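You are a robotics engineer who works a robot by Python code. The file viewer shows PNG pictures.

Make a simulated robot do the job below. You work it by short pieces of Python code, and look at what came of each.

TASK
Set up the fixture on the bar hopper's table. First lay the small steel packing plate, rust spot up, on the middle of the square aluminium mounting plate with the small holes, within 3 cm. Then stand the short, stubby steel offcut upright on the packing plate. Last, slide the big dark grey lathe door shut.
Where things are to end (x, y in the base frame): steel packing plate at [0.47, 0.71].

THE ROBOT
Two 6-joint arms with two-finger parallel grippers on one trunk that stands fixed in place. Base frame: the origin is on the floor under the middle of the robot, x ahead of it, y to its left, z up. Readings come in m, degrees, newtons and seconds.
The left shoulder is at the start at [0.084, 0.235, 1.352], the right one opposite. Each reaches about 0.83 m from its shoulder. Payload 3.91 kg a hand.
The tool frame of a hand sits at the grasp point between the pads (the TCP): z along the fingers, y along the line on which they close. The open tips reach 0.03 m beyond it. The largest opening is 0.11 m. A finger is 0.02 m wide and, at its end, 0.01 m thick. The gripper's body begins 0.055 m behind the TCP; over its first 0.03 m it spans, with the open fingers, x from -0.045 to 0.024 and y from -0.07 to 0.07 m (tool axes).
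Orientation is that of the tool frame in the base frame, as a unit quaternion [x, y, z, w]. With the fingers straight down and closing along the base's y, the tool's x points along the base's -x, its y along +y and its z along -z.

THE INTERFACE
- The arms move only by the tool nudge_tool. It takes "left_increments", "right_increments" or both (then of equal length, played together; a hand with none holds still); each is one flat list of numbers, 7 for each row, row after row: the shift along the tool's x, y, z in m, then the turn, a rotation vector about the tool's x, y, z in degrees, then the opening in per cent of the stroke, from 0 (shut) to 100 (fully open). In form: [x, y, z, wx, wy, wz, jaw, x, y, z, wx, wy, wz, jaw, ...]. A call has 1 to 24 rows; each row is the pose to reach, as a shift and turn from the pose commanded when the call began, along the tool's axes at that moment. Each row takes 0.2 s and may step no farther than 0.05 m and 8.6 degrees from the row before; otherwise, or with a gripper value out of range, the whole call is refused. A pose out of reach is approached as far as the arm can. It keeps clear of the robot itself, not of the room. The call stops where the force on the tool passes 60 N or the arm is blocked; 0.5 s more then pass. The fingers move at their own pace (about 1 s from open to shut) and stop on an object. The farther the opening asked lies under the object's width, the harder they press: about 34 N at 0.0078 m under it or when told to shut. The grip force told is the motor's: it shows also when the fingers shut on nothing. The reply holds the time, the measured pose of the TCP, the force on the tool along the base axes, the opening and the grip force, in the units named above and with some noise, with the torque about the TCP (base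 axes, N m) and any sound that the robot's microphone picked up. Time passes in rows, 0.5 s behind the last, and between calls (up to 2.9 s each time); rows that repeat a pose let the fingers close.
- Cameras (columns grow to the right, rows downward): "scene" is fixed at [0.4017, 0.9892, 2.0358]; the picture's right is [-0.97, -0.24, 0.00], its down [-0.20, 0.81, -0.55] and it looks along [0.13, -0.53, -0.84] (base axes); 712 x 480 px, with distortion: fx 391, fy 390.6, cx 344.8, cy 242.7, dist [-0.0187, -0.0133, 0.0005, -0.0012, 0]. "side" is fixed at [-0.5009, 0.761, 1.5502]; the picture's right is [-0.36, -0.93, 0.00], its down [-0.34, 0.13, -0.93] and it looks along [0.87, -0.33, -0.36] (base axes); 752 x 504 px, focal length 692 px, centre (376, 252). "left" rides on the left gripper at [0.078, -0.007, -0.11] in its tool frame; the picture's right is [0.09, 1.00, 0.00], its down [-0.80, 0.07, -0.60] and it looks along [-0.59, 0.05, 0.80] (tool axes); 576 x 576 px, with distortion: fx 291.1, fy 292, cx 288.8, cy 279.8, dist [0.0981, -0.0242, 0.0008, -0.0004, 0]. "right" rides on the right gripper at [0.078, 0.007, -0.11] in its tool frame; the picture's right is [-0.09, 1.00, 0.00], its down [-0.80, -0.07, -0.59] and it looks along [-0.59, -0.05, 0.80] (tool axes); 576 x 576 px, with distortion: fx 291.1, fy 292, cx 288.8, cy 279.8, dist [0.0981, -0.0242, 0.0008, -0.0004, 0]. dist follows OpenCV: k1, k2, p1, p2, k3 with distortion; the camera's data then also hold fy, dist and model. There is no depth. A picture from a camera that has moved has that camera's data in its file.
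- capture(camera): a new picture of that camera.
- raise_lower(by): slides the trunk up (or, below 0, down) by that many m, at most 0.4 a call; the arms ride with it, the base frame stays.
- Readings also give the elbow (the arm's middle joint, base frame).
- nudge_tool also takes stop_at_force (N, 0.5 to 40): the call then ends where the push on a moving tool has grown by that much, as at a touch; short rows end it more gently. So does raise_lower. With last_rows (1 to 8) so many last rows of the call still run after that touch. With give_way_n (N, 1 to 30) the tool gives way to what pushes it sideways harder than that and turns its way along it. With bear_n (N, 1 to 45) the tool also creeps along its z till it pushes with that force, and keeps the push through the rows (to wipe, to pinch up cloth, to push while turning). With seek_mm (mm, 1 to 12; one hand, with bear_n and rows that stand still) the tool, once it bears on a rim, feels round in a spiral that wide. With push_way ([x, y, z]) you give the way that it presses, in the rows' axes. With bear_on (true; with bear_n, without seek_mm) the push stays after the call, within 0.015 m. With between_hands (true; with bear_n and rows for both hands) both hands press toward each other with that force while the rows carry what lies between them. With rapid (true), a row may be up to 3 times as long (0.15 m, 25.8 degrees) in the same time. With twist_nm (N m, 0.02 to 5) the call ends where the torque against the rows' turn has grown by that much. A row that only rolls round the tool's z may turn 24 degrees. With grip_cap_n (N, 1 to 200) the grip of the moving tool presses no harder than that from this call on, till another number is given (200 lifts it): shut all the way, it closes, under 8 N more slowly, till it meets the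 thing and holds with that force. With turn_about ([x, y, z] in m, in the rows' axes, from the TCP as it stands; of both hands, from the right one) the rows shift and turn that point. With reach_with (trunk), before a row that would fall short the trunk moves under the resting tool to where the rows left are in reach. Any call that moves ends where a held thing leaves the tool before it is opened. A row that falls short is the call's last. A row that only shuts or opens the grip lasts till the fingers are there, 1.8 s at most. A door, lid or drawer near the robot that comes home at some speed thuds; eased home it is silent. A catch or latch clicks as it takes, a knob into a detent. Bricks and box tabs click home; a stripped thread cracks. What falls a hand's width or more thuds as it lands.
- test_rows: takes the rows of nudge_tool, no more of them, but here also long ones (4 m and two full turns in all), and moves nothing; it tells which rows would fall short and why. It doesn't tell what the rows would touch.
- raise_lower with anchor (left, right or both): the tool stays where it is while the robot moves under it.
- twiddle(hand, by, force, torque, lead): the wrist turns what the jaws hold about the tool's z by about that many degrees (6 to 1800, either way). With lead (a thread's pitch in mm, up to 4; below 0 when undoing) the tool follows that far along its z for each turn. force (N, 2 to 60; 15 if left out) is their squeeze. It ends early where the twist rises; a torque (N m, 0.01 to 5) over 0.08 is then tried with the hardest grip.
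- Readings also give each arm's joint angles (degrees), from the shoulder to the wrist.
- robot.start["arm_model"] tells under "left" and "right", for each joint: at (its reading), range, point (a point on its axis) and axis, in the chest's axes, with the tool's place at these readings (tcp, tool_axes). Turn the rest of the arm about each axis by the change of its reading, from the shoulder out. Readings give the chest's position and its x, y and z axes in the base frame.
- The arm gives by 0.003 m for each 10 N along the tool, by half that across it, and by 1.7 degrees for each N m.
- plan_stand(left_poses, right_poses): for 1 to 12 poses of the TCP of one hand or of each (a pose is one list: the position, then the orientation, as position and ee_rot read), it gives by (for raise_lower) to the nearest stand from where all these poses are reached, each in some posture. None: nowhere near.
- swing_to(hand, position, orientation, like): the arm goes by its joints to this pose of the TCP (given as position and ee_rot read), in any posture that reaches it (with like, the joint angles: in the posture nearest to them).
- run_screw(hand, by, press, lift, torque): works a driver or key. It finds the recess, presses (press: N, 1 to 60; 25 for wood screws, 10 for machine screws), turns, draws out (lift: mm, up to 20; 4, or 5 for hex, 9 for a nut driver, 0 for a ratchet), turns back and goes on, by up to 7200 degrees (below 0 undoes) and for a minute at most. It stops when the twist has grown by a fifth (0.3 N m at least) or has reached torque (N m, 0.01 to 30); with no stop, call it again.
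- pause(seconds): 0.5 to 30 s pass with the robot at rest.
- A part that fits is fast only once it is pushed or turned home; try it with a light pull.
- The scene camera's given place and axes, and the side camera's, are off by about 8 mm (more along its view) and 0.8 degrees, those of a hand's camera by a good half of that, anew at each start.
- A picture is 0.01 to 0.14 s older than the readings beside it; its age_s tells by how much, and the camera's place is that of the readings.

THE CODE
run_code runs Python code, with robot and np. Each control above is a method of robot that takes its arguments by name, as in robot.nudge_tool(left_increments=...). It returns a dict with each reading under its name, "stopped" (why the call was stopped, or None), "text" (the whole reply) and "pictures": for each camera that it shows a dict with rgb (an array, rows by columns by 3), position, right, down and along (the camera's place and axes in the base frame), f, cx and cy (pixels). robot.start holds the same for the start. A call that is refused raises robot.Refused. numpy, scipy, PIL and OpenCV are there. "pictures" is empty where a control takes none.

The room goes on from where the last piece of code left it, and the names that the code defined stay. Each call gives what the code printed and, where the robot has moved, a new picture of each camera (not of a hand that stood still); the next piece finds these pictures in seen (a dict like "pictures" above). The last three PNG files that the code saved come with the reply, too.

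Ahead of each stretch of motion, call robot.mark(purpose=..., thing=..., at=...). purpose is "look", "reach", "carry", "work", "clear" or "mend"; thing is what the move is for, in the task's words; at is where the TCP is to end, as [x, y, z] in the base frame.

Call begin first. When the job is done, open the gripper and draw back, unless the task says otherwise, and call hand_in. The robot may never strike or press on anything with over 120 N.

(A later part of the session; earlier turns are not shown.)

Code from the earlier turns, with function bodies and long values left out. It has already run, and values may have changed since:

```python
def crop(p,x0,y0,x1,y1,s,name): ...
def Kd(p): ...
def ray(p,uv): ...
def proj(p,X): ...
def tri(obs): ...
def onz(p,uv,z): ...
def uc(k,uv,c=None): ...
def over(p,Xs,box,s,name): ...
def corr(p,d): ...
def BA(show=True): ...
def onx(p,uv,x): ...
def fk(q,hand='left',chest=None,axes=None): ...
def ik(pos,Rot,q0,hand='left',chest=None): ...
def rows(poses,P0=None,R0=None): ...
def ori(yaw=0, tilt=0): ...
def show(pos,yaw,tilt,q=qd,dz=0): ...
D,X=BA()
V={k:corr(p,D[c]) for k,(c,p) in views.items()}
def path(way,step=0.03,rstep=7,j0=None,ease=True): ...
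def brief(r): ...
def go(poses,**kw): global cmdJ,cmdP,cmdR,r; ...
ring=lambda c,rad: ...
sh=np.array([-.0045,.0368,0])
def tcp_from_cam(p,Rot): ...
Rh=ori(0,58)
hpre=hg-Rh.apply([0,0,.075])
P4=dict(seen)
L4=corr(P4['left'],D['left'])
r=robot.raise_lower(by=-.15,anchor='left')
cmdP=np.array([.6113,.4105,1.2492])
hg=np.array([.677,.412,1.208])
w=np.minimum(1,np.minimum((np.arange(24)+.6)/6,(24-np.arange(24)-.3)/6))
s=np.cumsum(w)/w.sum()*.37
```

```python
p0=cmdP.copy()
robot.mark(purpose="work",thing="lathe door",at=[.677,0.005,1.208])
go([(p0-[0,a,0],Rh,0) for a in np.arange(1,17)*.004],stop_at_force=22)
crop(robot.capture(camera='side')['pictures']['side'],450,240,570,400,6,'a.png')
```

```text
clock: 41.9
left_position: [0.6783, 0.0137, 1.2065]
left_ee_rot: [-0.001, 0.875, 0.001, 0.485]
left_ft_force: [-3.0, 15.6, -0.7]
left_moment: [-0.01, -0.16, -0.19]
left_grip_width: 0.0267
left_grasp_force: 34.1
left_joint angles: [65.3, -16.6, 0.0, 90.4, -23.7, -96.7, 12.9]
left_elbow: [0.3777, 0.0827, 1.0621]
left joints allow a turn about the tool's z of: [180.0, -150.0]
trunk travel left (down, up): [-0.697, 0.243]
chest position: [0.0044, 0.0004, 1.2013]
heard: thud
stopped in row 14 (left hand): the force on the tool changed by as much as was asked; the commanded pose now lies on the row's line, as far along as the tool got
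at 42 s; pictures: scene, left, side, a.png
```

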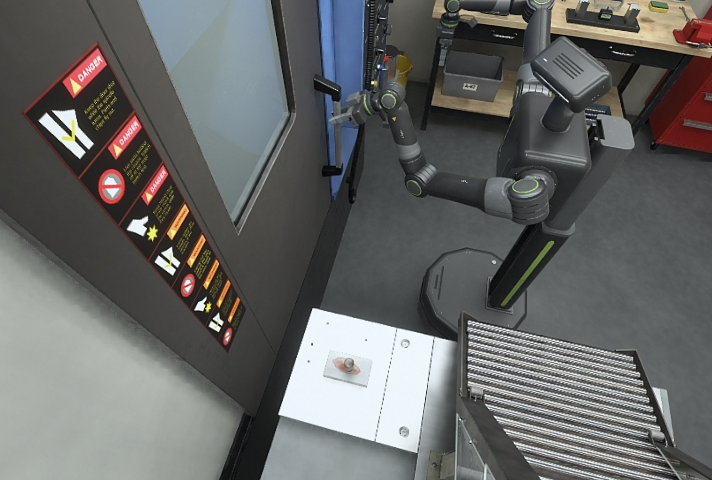

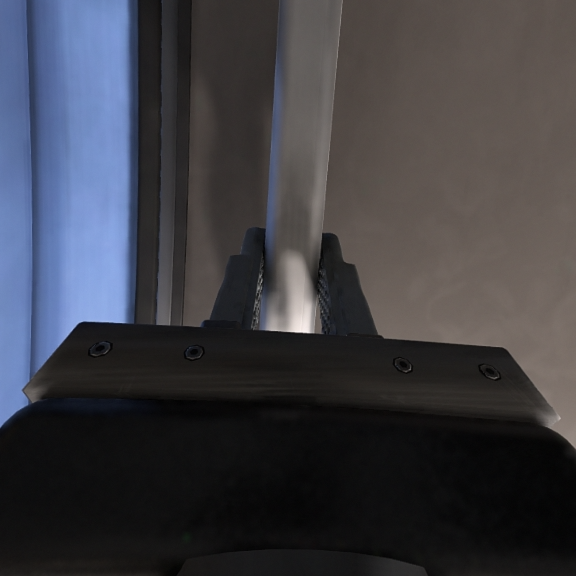

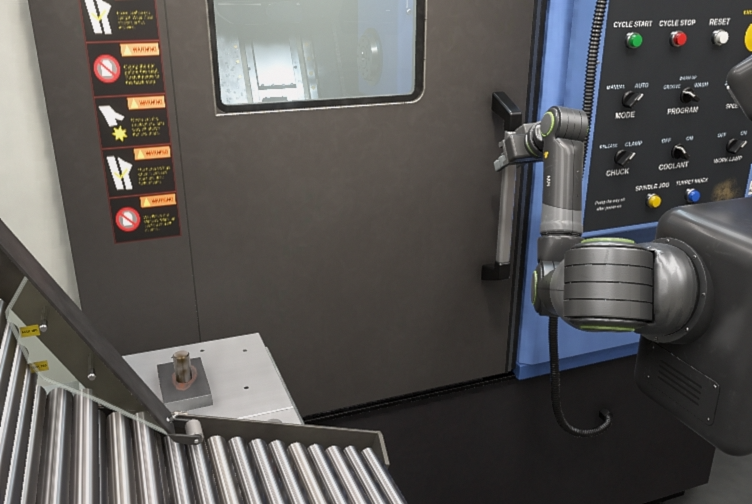

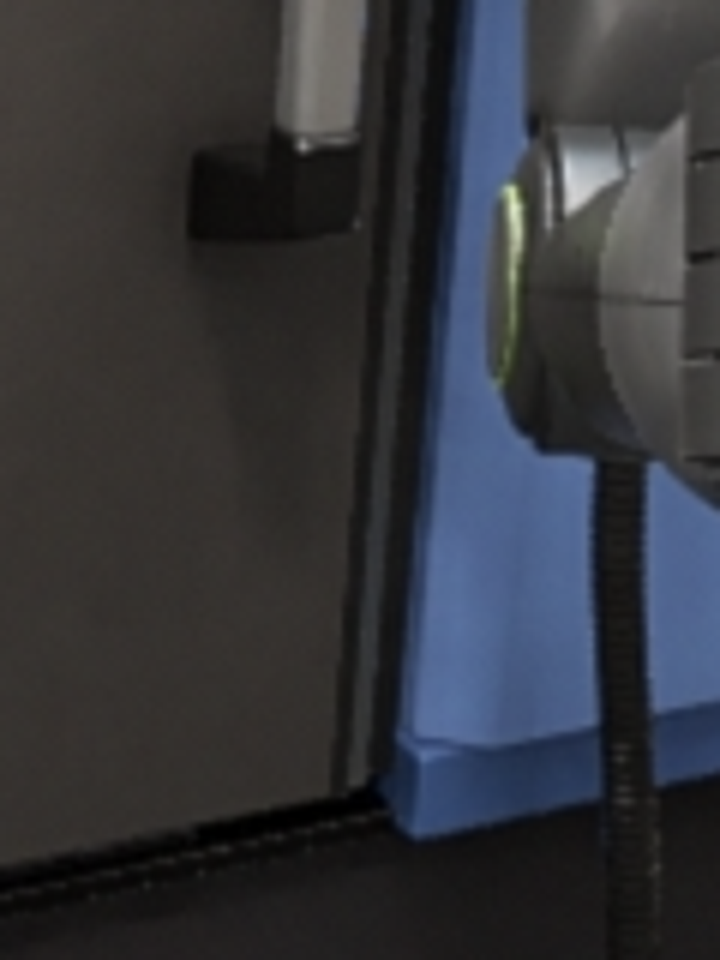

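```python
cmdR=Rh;p0=cmdP.copy();back=Rh.apply([0,0,-1])
seq=path([(p0+back*.055+[0,.003,0],Rh,62),(p0+back*.09+[0,.02,0],Rh,62),(p0+back*.13+[0,.09,0],Rh,62)],step=.03,j0=62)
t=robot.test_rows(left_increments=rows([(p0,Rh,62)]+seq))['text'];print(t)
if t.startswith('every row'):
    robot.mark(purpose="clear",thing="lathe door",at=list(map(float,seq[-1][0])))
    go([(p0,Rh,62)]+seq)
    F={k:robot.capture(camera=k)['pictures'][k] for k in ('side','scene')}
    crop(F['side'],450,240,570,400,6,'a.png')
    over(corr(F['side'],D['side']),[[.47,.71,.968]],(130,320,300,440),6,'b.png')
    over(corr(F['scene'],D['scene']),[[.47,.71,.968]]+[X[n]+sh for n in 'ABCD'],(270,300,440,460),5,'c.png')
```

```text
left hand would fall short: row 6, 7, 8, 9 (row 6: joint 5 at its end (1 is at the shoulder); short by 0.005 m and 0.0 degrees; the last pose is in reach with the trunk moved by 0.1 m; with reach_with the robot looks for a place from which the rows are in reach)
at 42 s; pictures: scene, side
```

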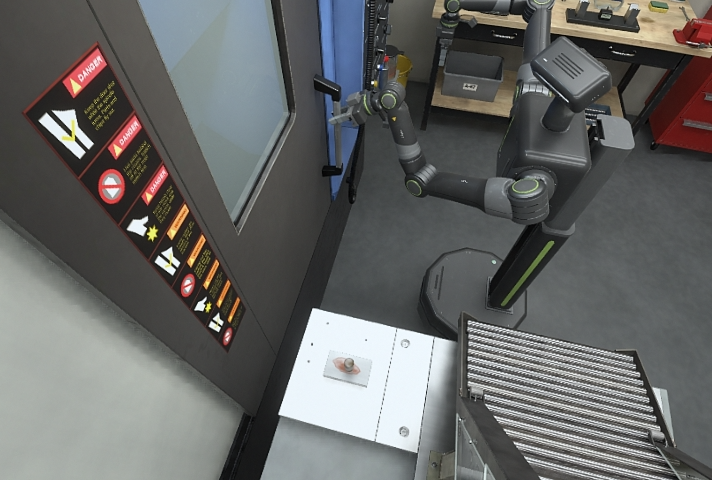

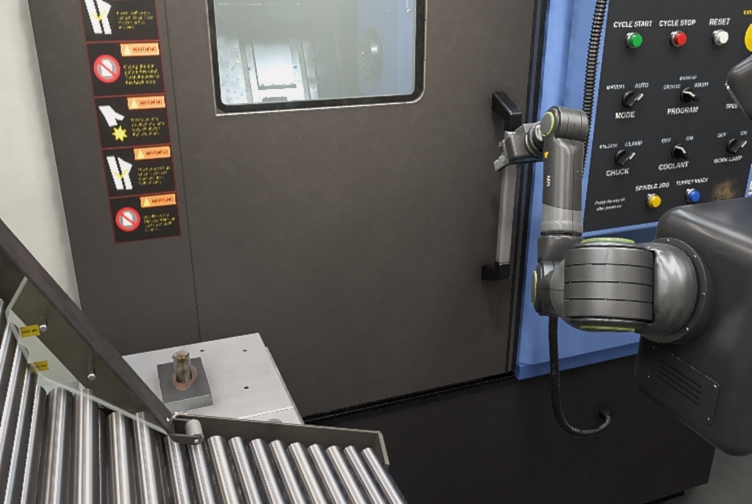

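```python
seq=path([(p0+[-.05,.002,0],ori(0,62),62),(p0+[-.085,.025,0],ori(0,66),75),(p0+[-.12,.11,0],ori(0,70),100)],step=.03,j0=62)
t=robot.test_rows(left_increments=rows([(p0,Rh,62)]+seq))['text'];print(t)
if t.startswith('every row'):
    robot.mark(purpose="clear",thing="lathe door",at=list(map(float,seq[-1][0])))
    go([(p0,Rh,62)]+seq)
    F={k:robot.capture(camera=k)['pictures'][k] for k in ('side','scene')}
    crop(F['side'],450,240,570,400,6,'a.png')
    over(corr(F['side'],D['side']),[[.47,.71,.968]],(130,320,300,440),6,'b.png')
    over(corr(F['scene'],D['scene']),[[.47,.71,.968]]+[X[n]+sh for n in 'ABCD'],(270,300,440,460),5,'c.png')
```

```text
left hand would fall short: row 3, 4, 5, 6, 7, 8, 9 (row 3: the arm would meet the robot's body; short by 0.015 m and 1.0 degrees; another posture of the arm reaches the last pose; with reach_with the robot looks for a place from which the rows are in reach)
at 42 s; pictures: scene, side
```

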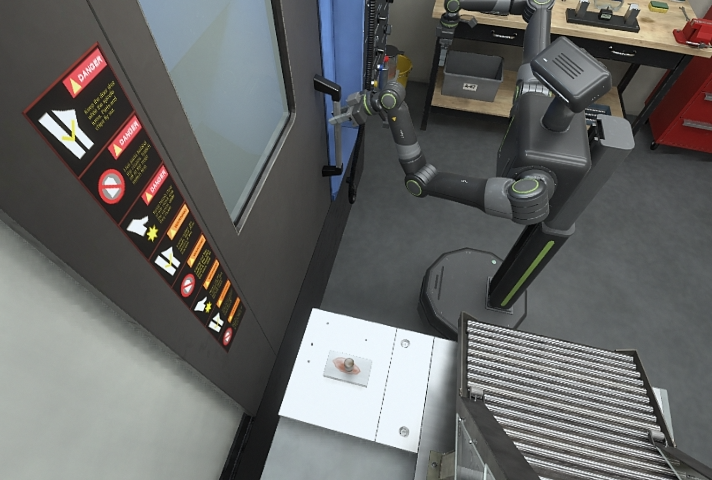

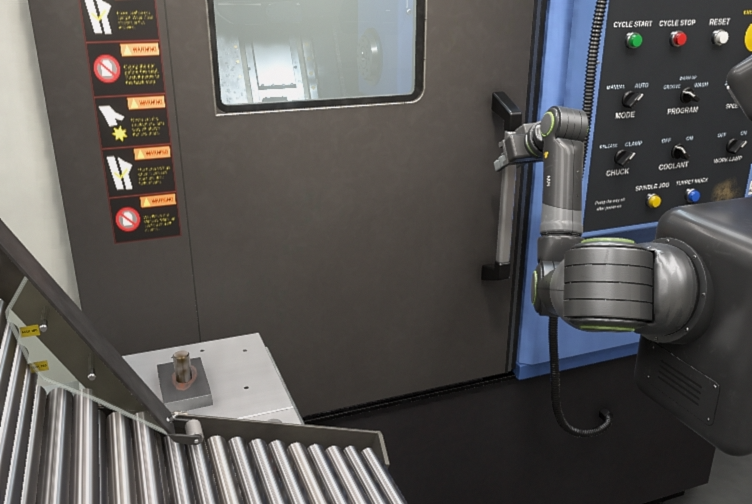

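```python
seq=path([(p0+back*.055+[0,.003,0],Rh,62),(p0+back*.085+[0,.025,0],ori(0,60),72),(p0+[-.105,.14,.045],ori(0,66),100)],step=.03,j0=62)
t=robot.test_rows(left_increments=rows([(p0,Rh,62)]+seq))['text'];print(t)
if t.startswith('every row'):
    robot.mark(purpose="clear",thing="lathe door",at=list(map(float,seq[-1][0])))
    go([(p0,Rh,62)]+seq)
    F={k:robot.capture(camera=k)['pictures'][k] for k in ('side','scene')}
    crop(F['side'],450,240,570,400,6,'a.png')
    over(corr(F['side'],D['side']),[[.47,.71,.968]],(130,320,300,440),6,'b.png')
    over(corr(F['scene'],D['scene']),[[.47,.71,.968]]+[X[n]+sh for n in 'ABCD'],(270,300,440,460),5,'c.png')
```

```text
left hand would fall short: row 9, 10 (row 9: joint 5 at its end (1 is at the shoulder); short by 0.026 m and 1.0 degrees; the last pose is in reach with the trunk moved by 0.05 m; with reach_with the robot looks for a place from which the rows are in reach)
at 42 s; pictures: scene, side
```

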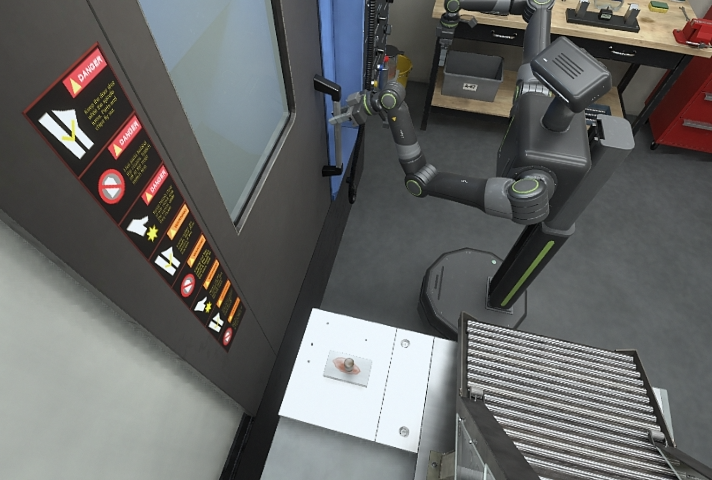

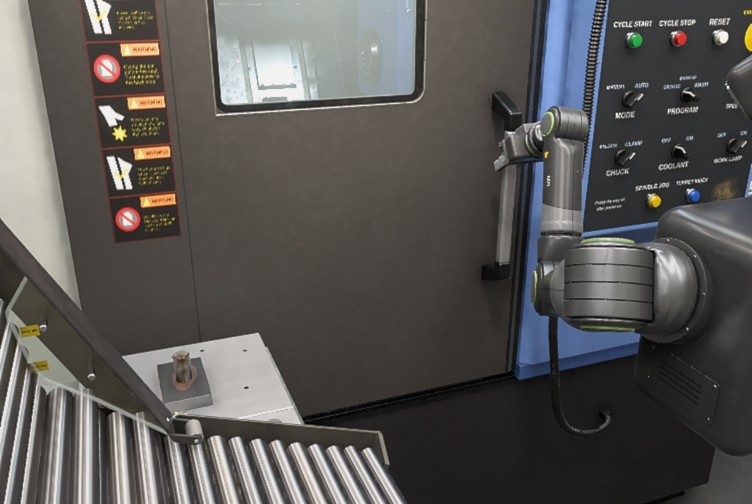

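```python
for end,tl in (([-.105,.15,.03],74),([-.095,.15,.03],72),([-.085,.15,.03],70)):
    seq=path([(p0+back*.055+[0,.003,0],Rh,62),(p0+back*.085+[0,.025,0],ori(0,60),72),(p0+end,ori(0,tl),100)],step=.03,j0=62)
    t=robot.test_rows(left_increments=rows([(p0,Rh,62)]+seq))['text'];print(t)
    if t.startswith('every row'): break
if t.startswith('every row'):
    robot.mark(purpose="clear",thing="lathe door",at=list(map(float,seq[-1][0])))
    go([(p0,Rh,62)]+seq)
    F={k:robot.capture(camera=k)['pictures'][k] for k in ('side','scene')}
    crop(F['side'],450,240,570,400,6,'a.png')
    over(corr(F['side'],D['side']),[[.47,.71,.968]],(130,320,300,440),6,'b.png')
    over(corr(F['scene'],D['scene']),[[.47,.71,.968]]+[X[n]+sh for n in 'ABCD'],(270,300,440,460),5,'c.png')
```

```text
every row is in reach
clock: 46.2
left_position: [0.5704, 0.1551, 1.2389]
left_ee_rot: [0.003, 0.8, -0.002, 0.6]
left_ft_force: [-0.2, 0.2, 0.7]
left_moment: [-0.03, 0.01, 0.01]
left_grip_width: 0.1093
left_grasp_force: 0.1
left_joint angles: [52.9, -2.6, 0.0, 130.1, -12.1, -107.7, 3.7]
left_elbow: [0.3746, 0.1804, 1.004]
left joints allow a turn about the tool's z of: [170.0, -160.0]
trunk travel left (down, up): [-0.697, 0.243]
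chest position: [0.0042, -0.0025, 1.2021]
at 46 s; pictures: scene, left, side, a.png, b.png, c.png
```

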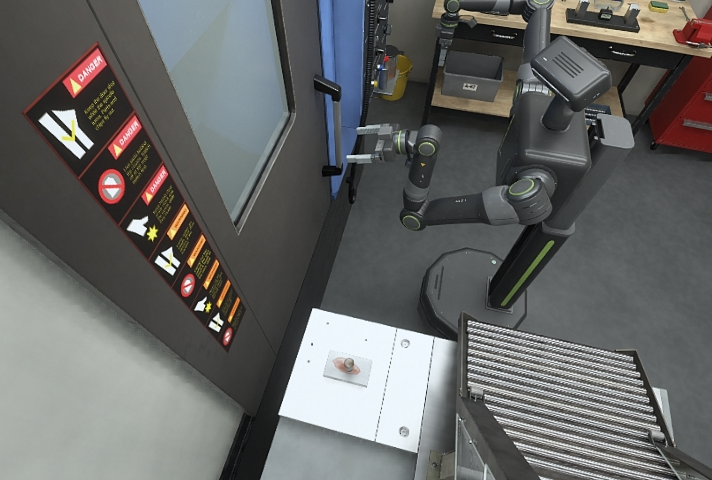

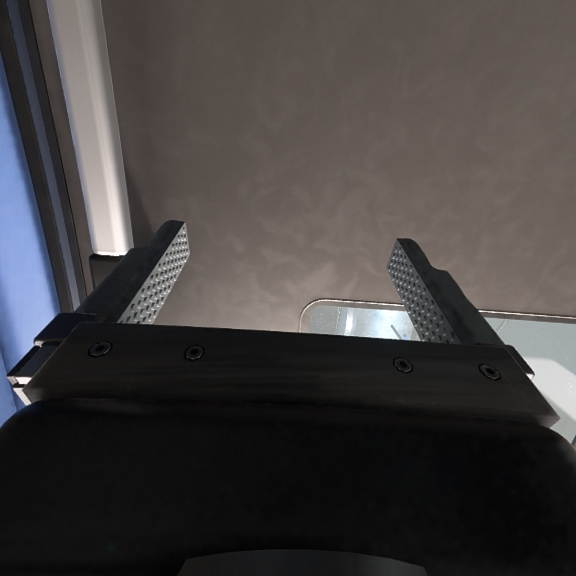

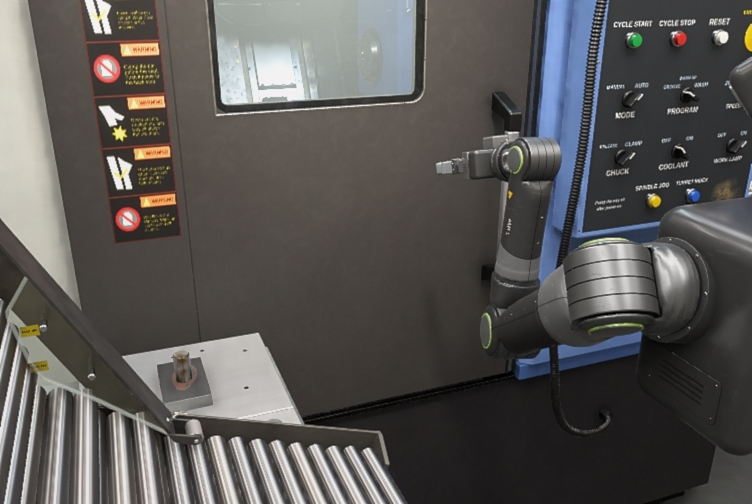

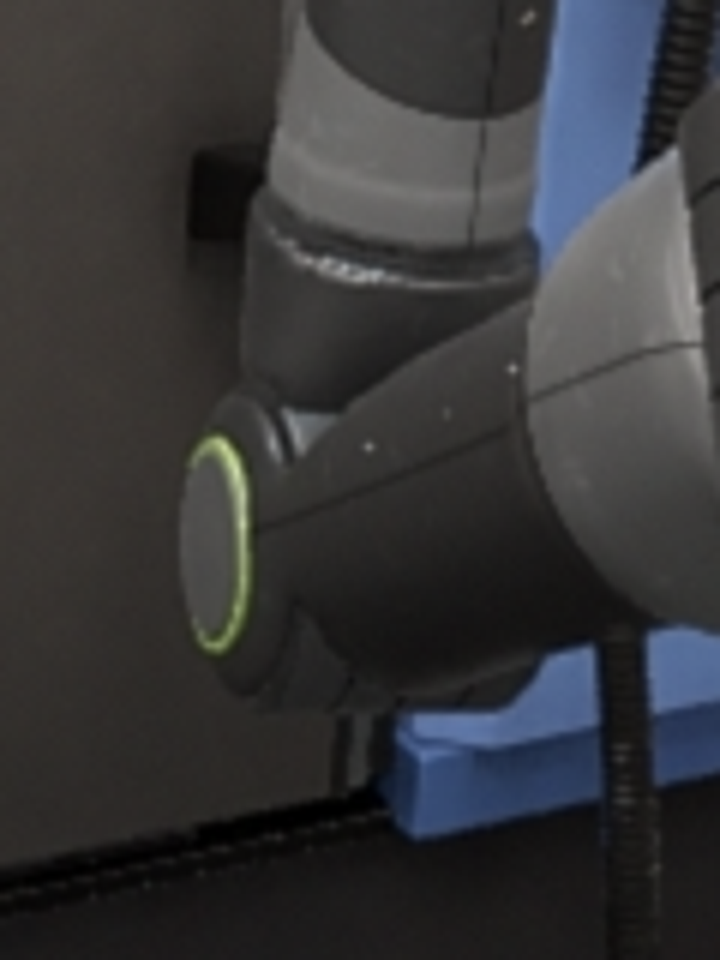

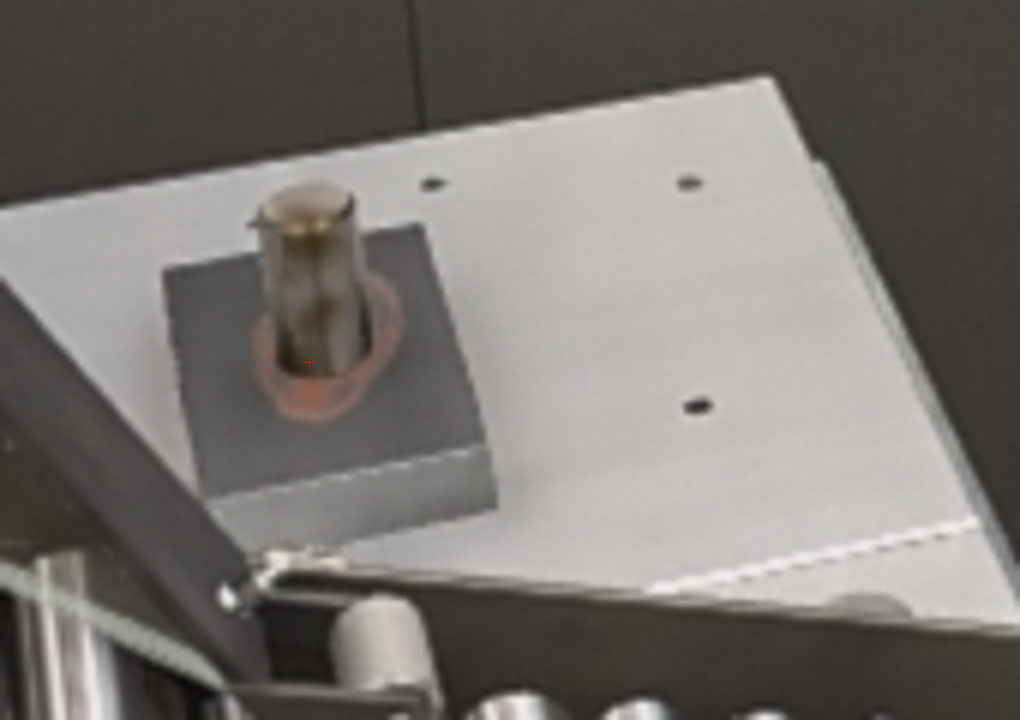

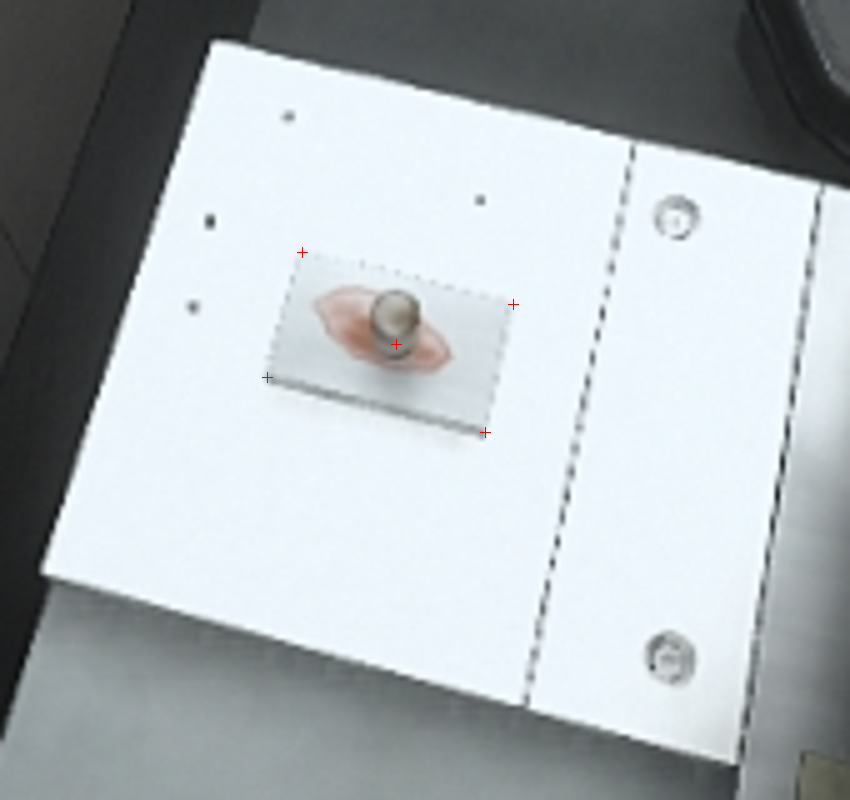

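Request:
hand_in()

```text
Handed in.
```

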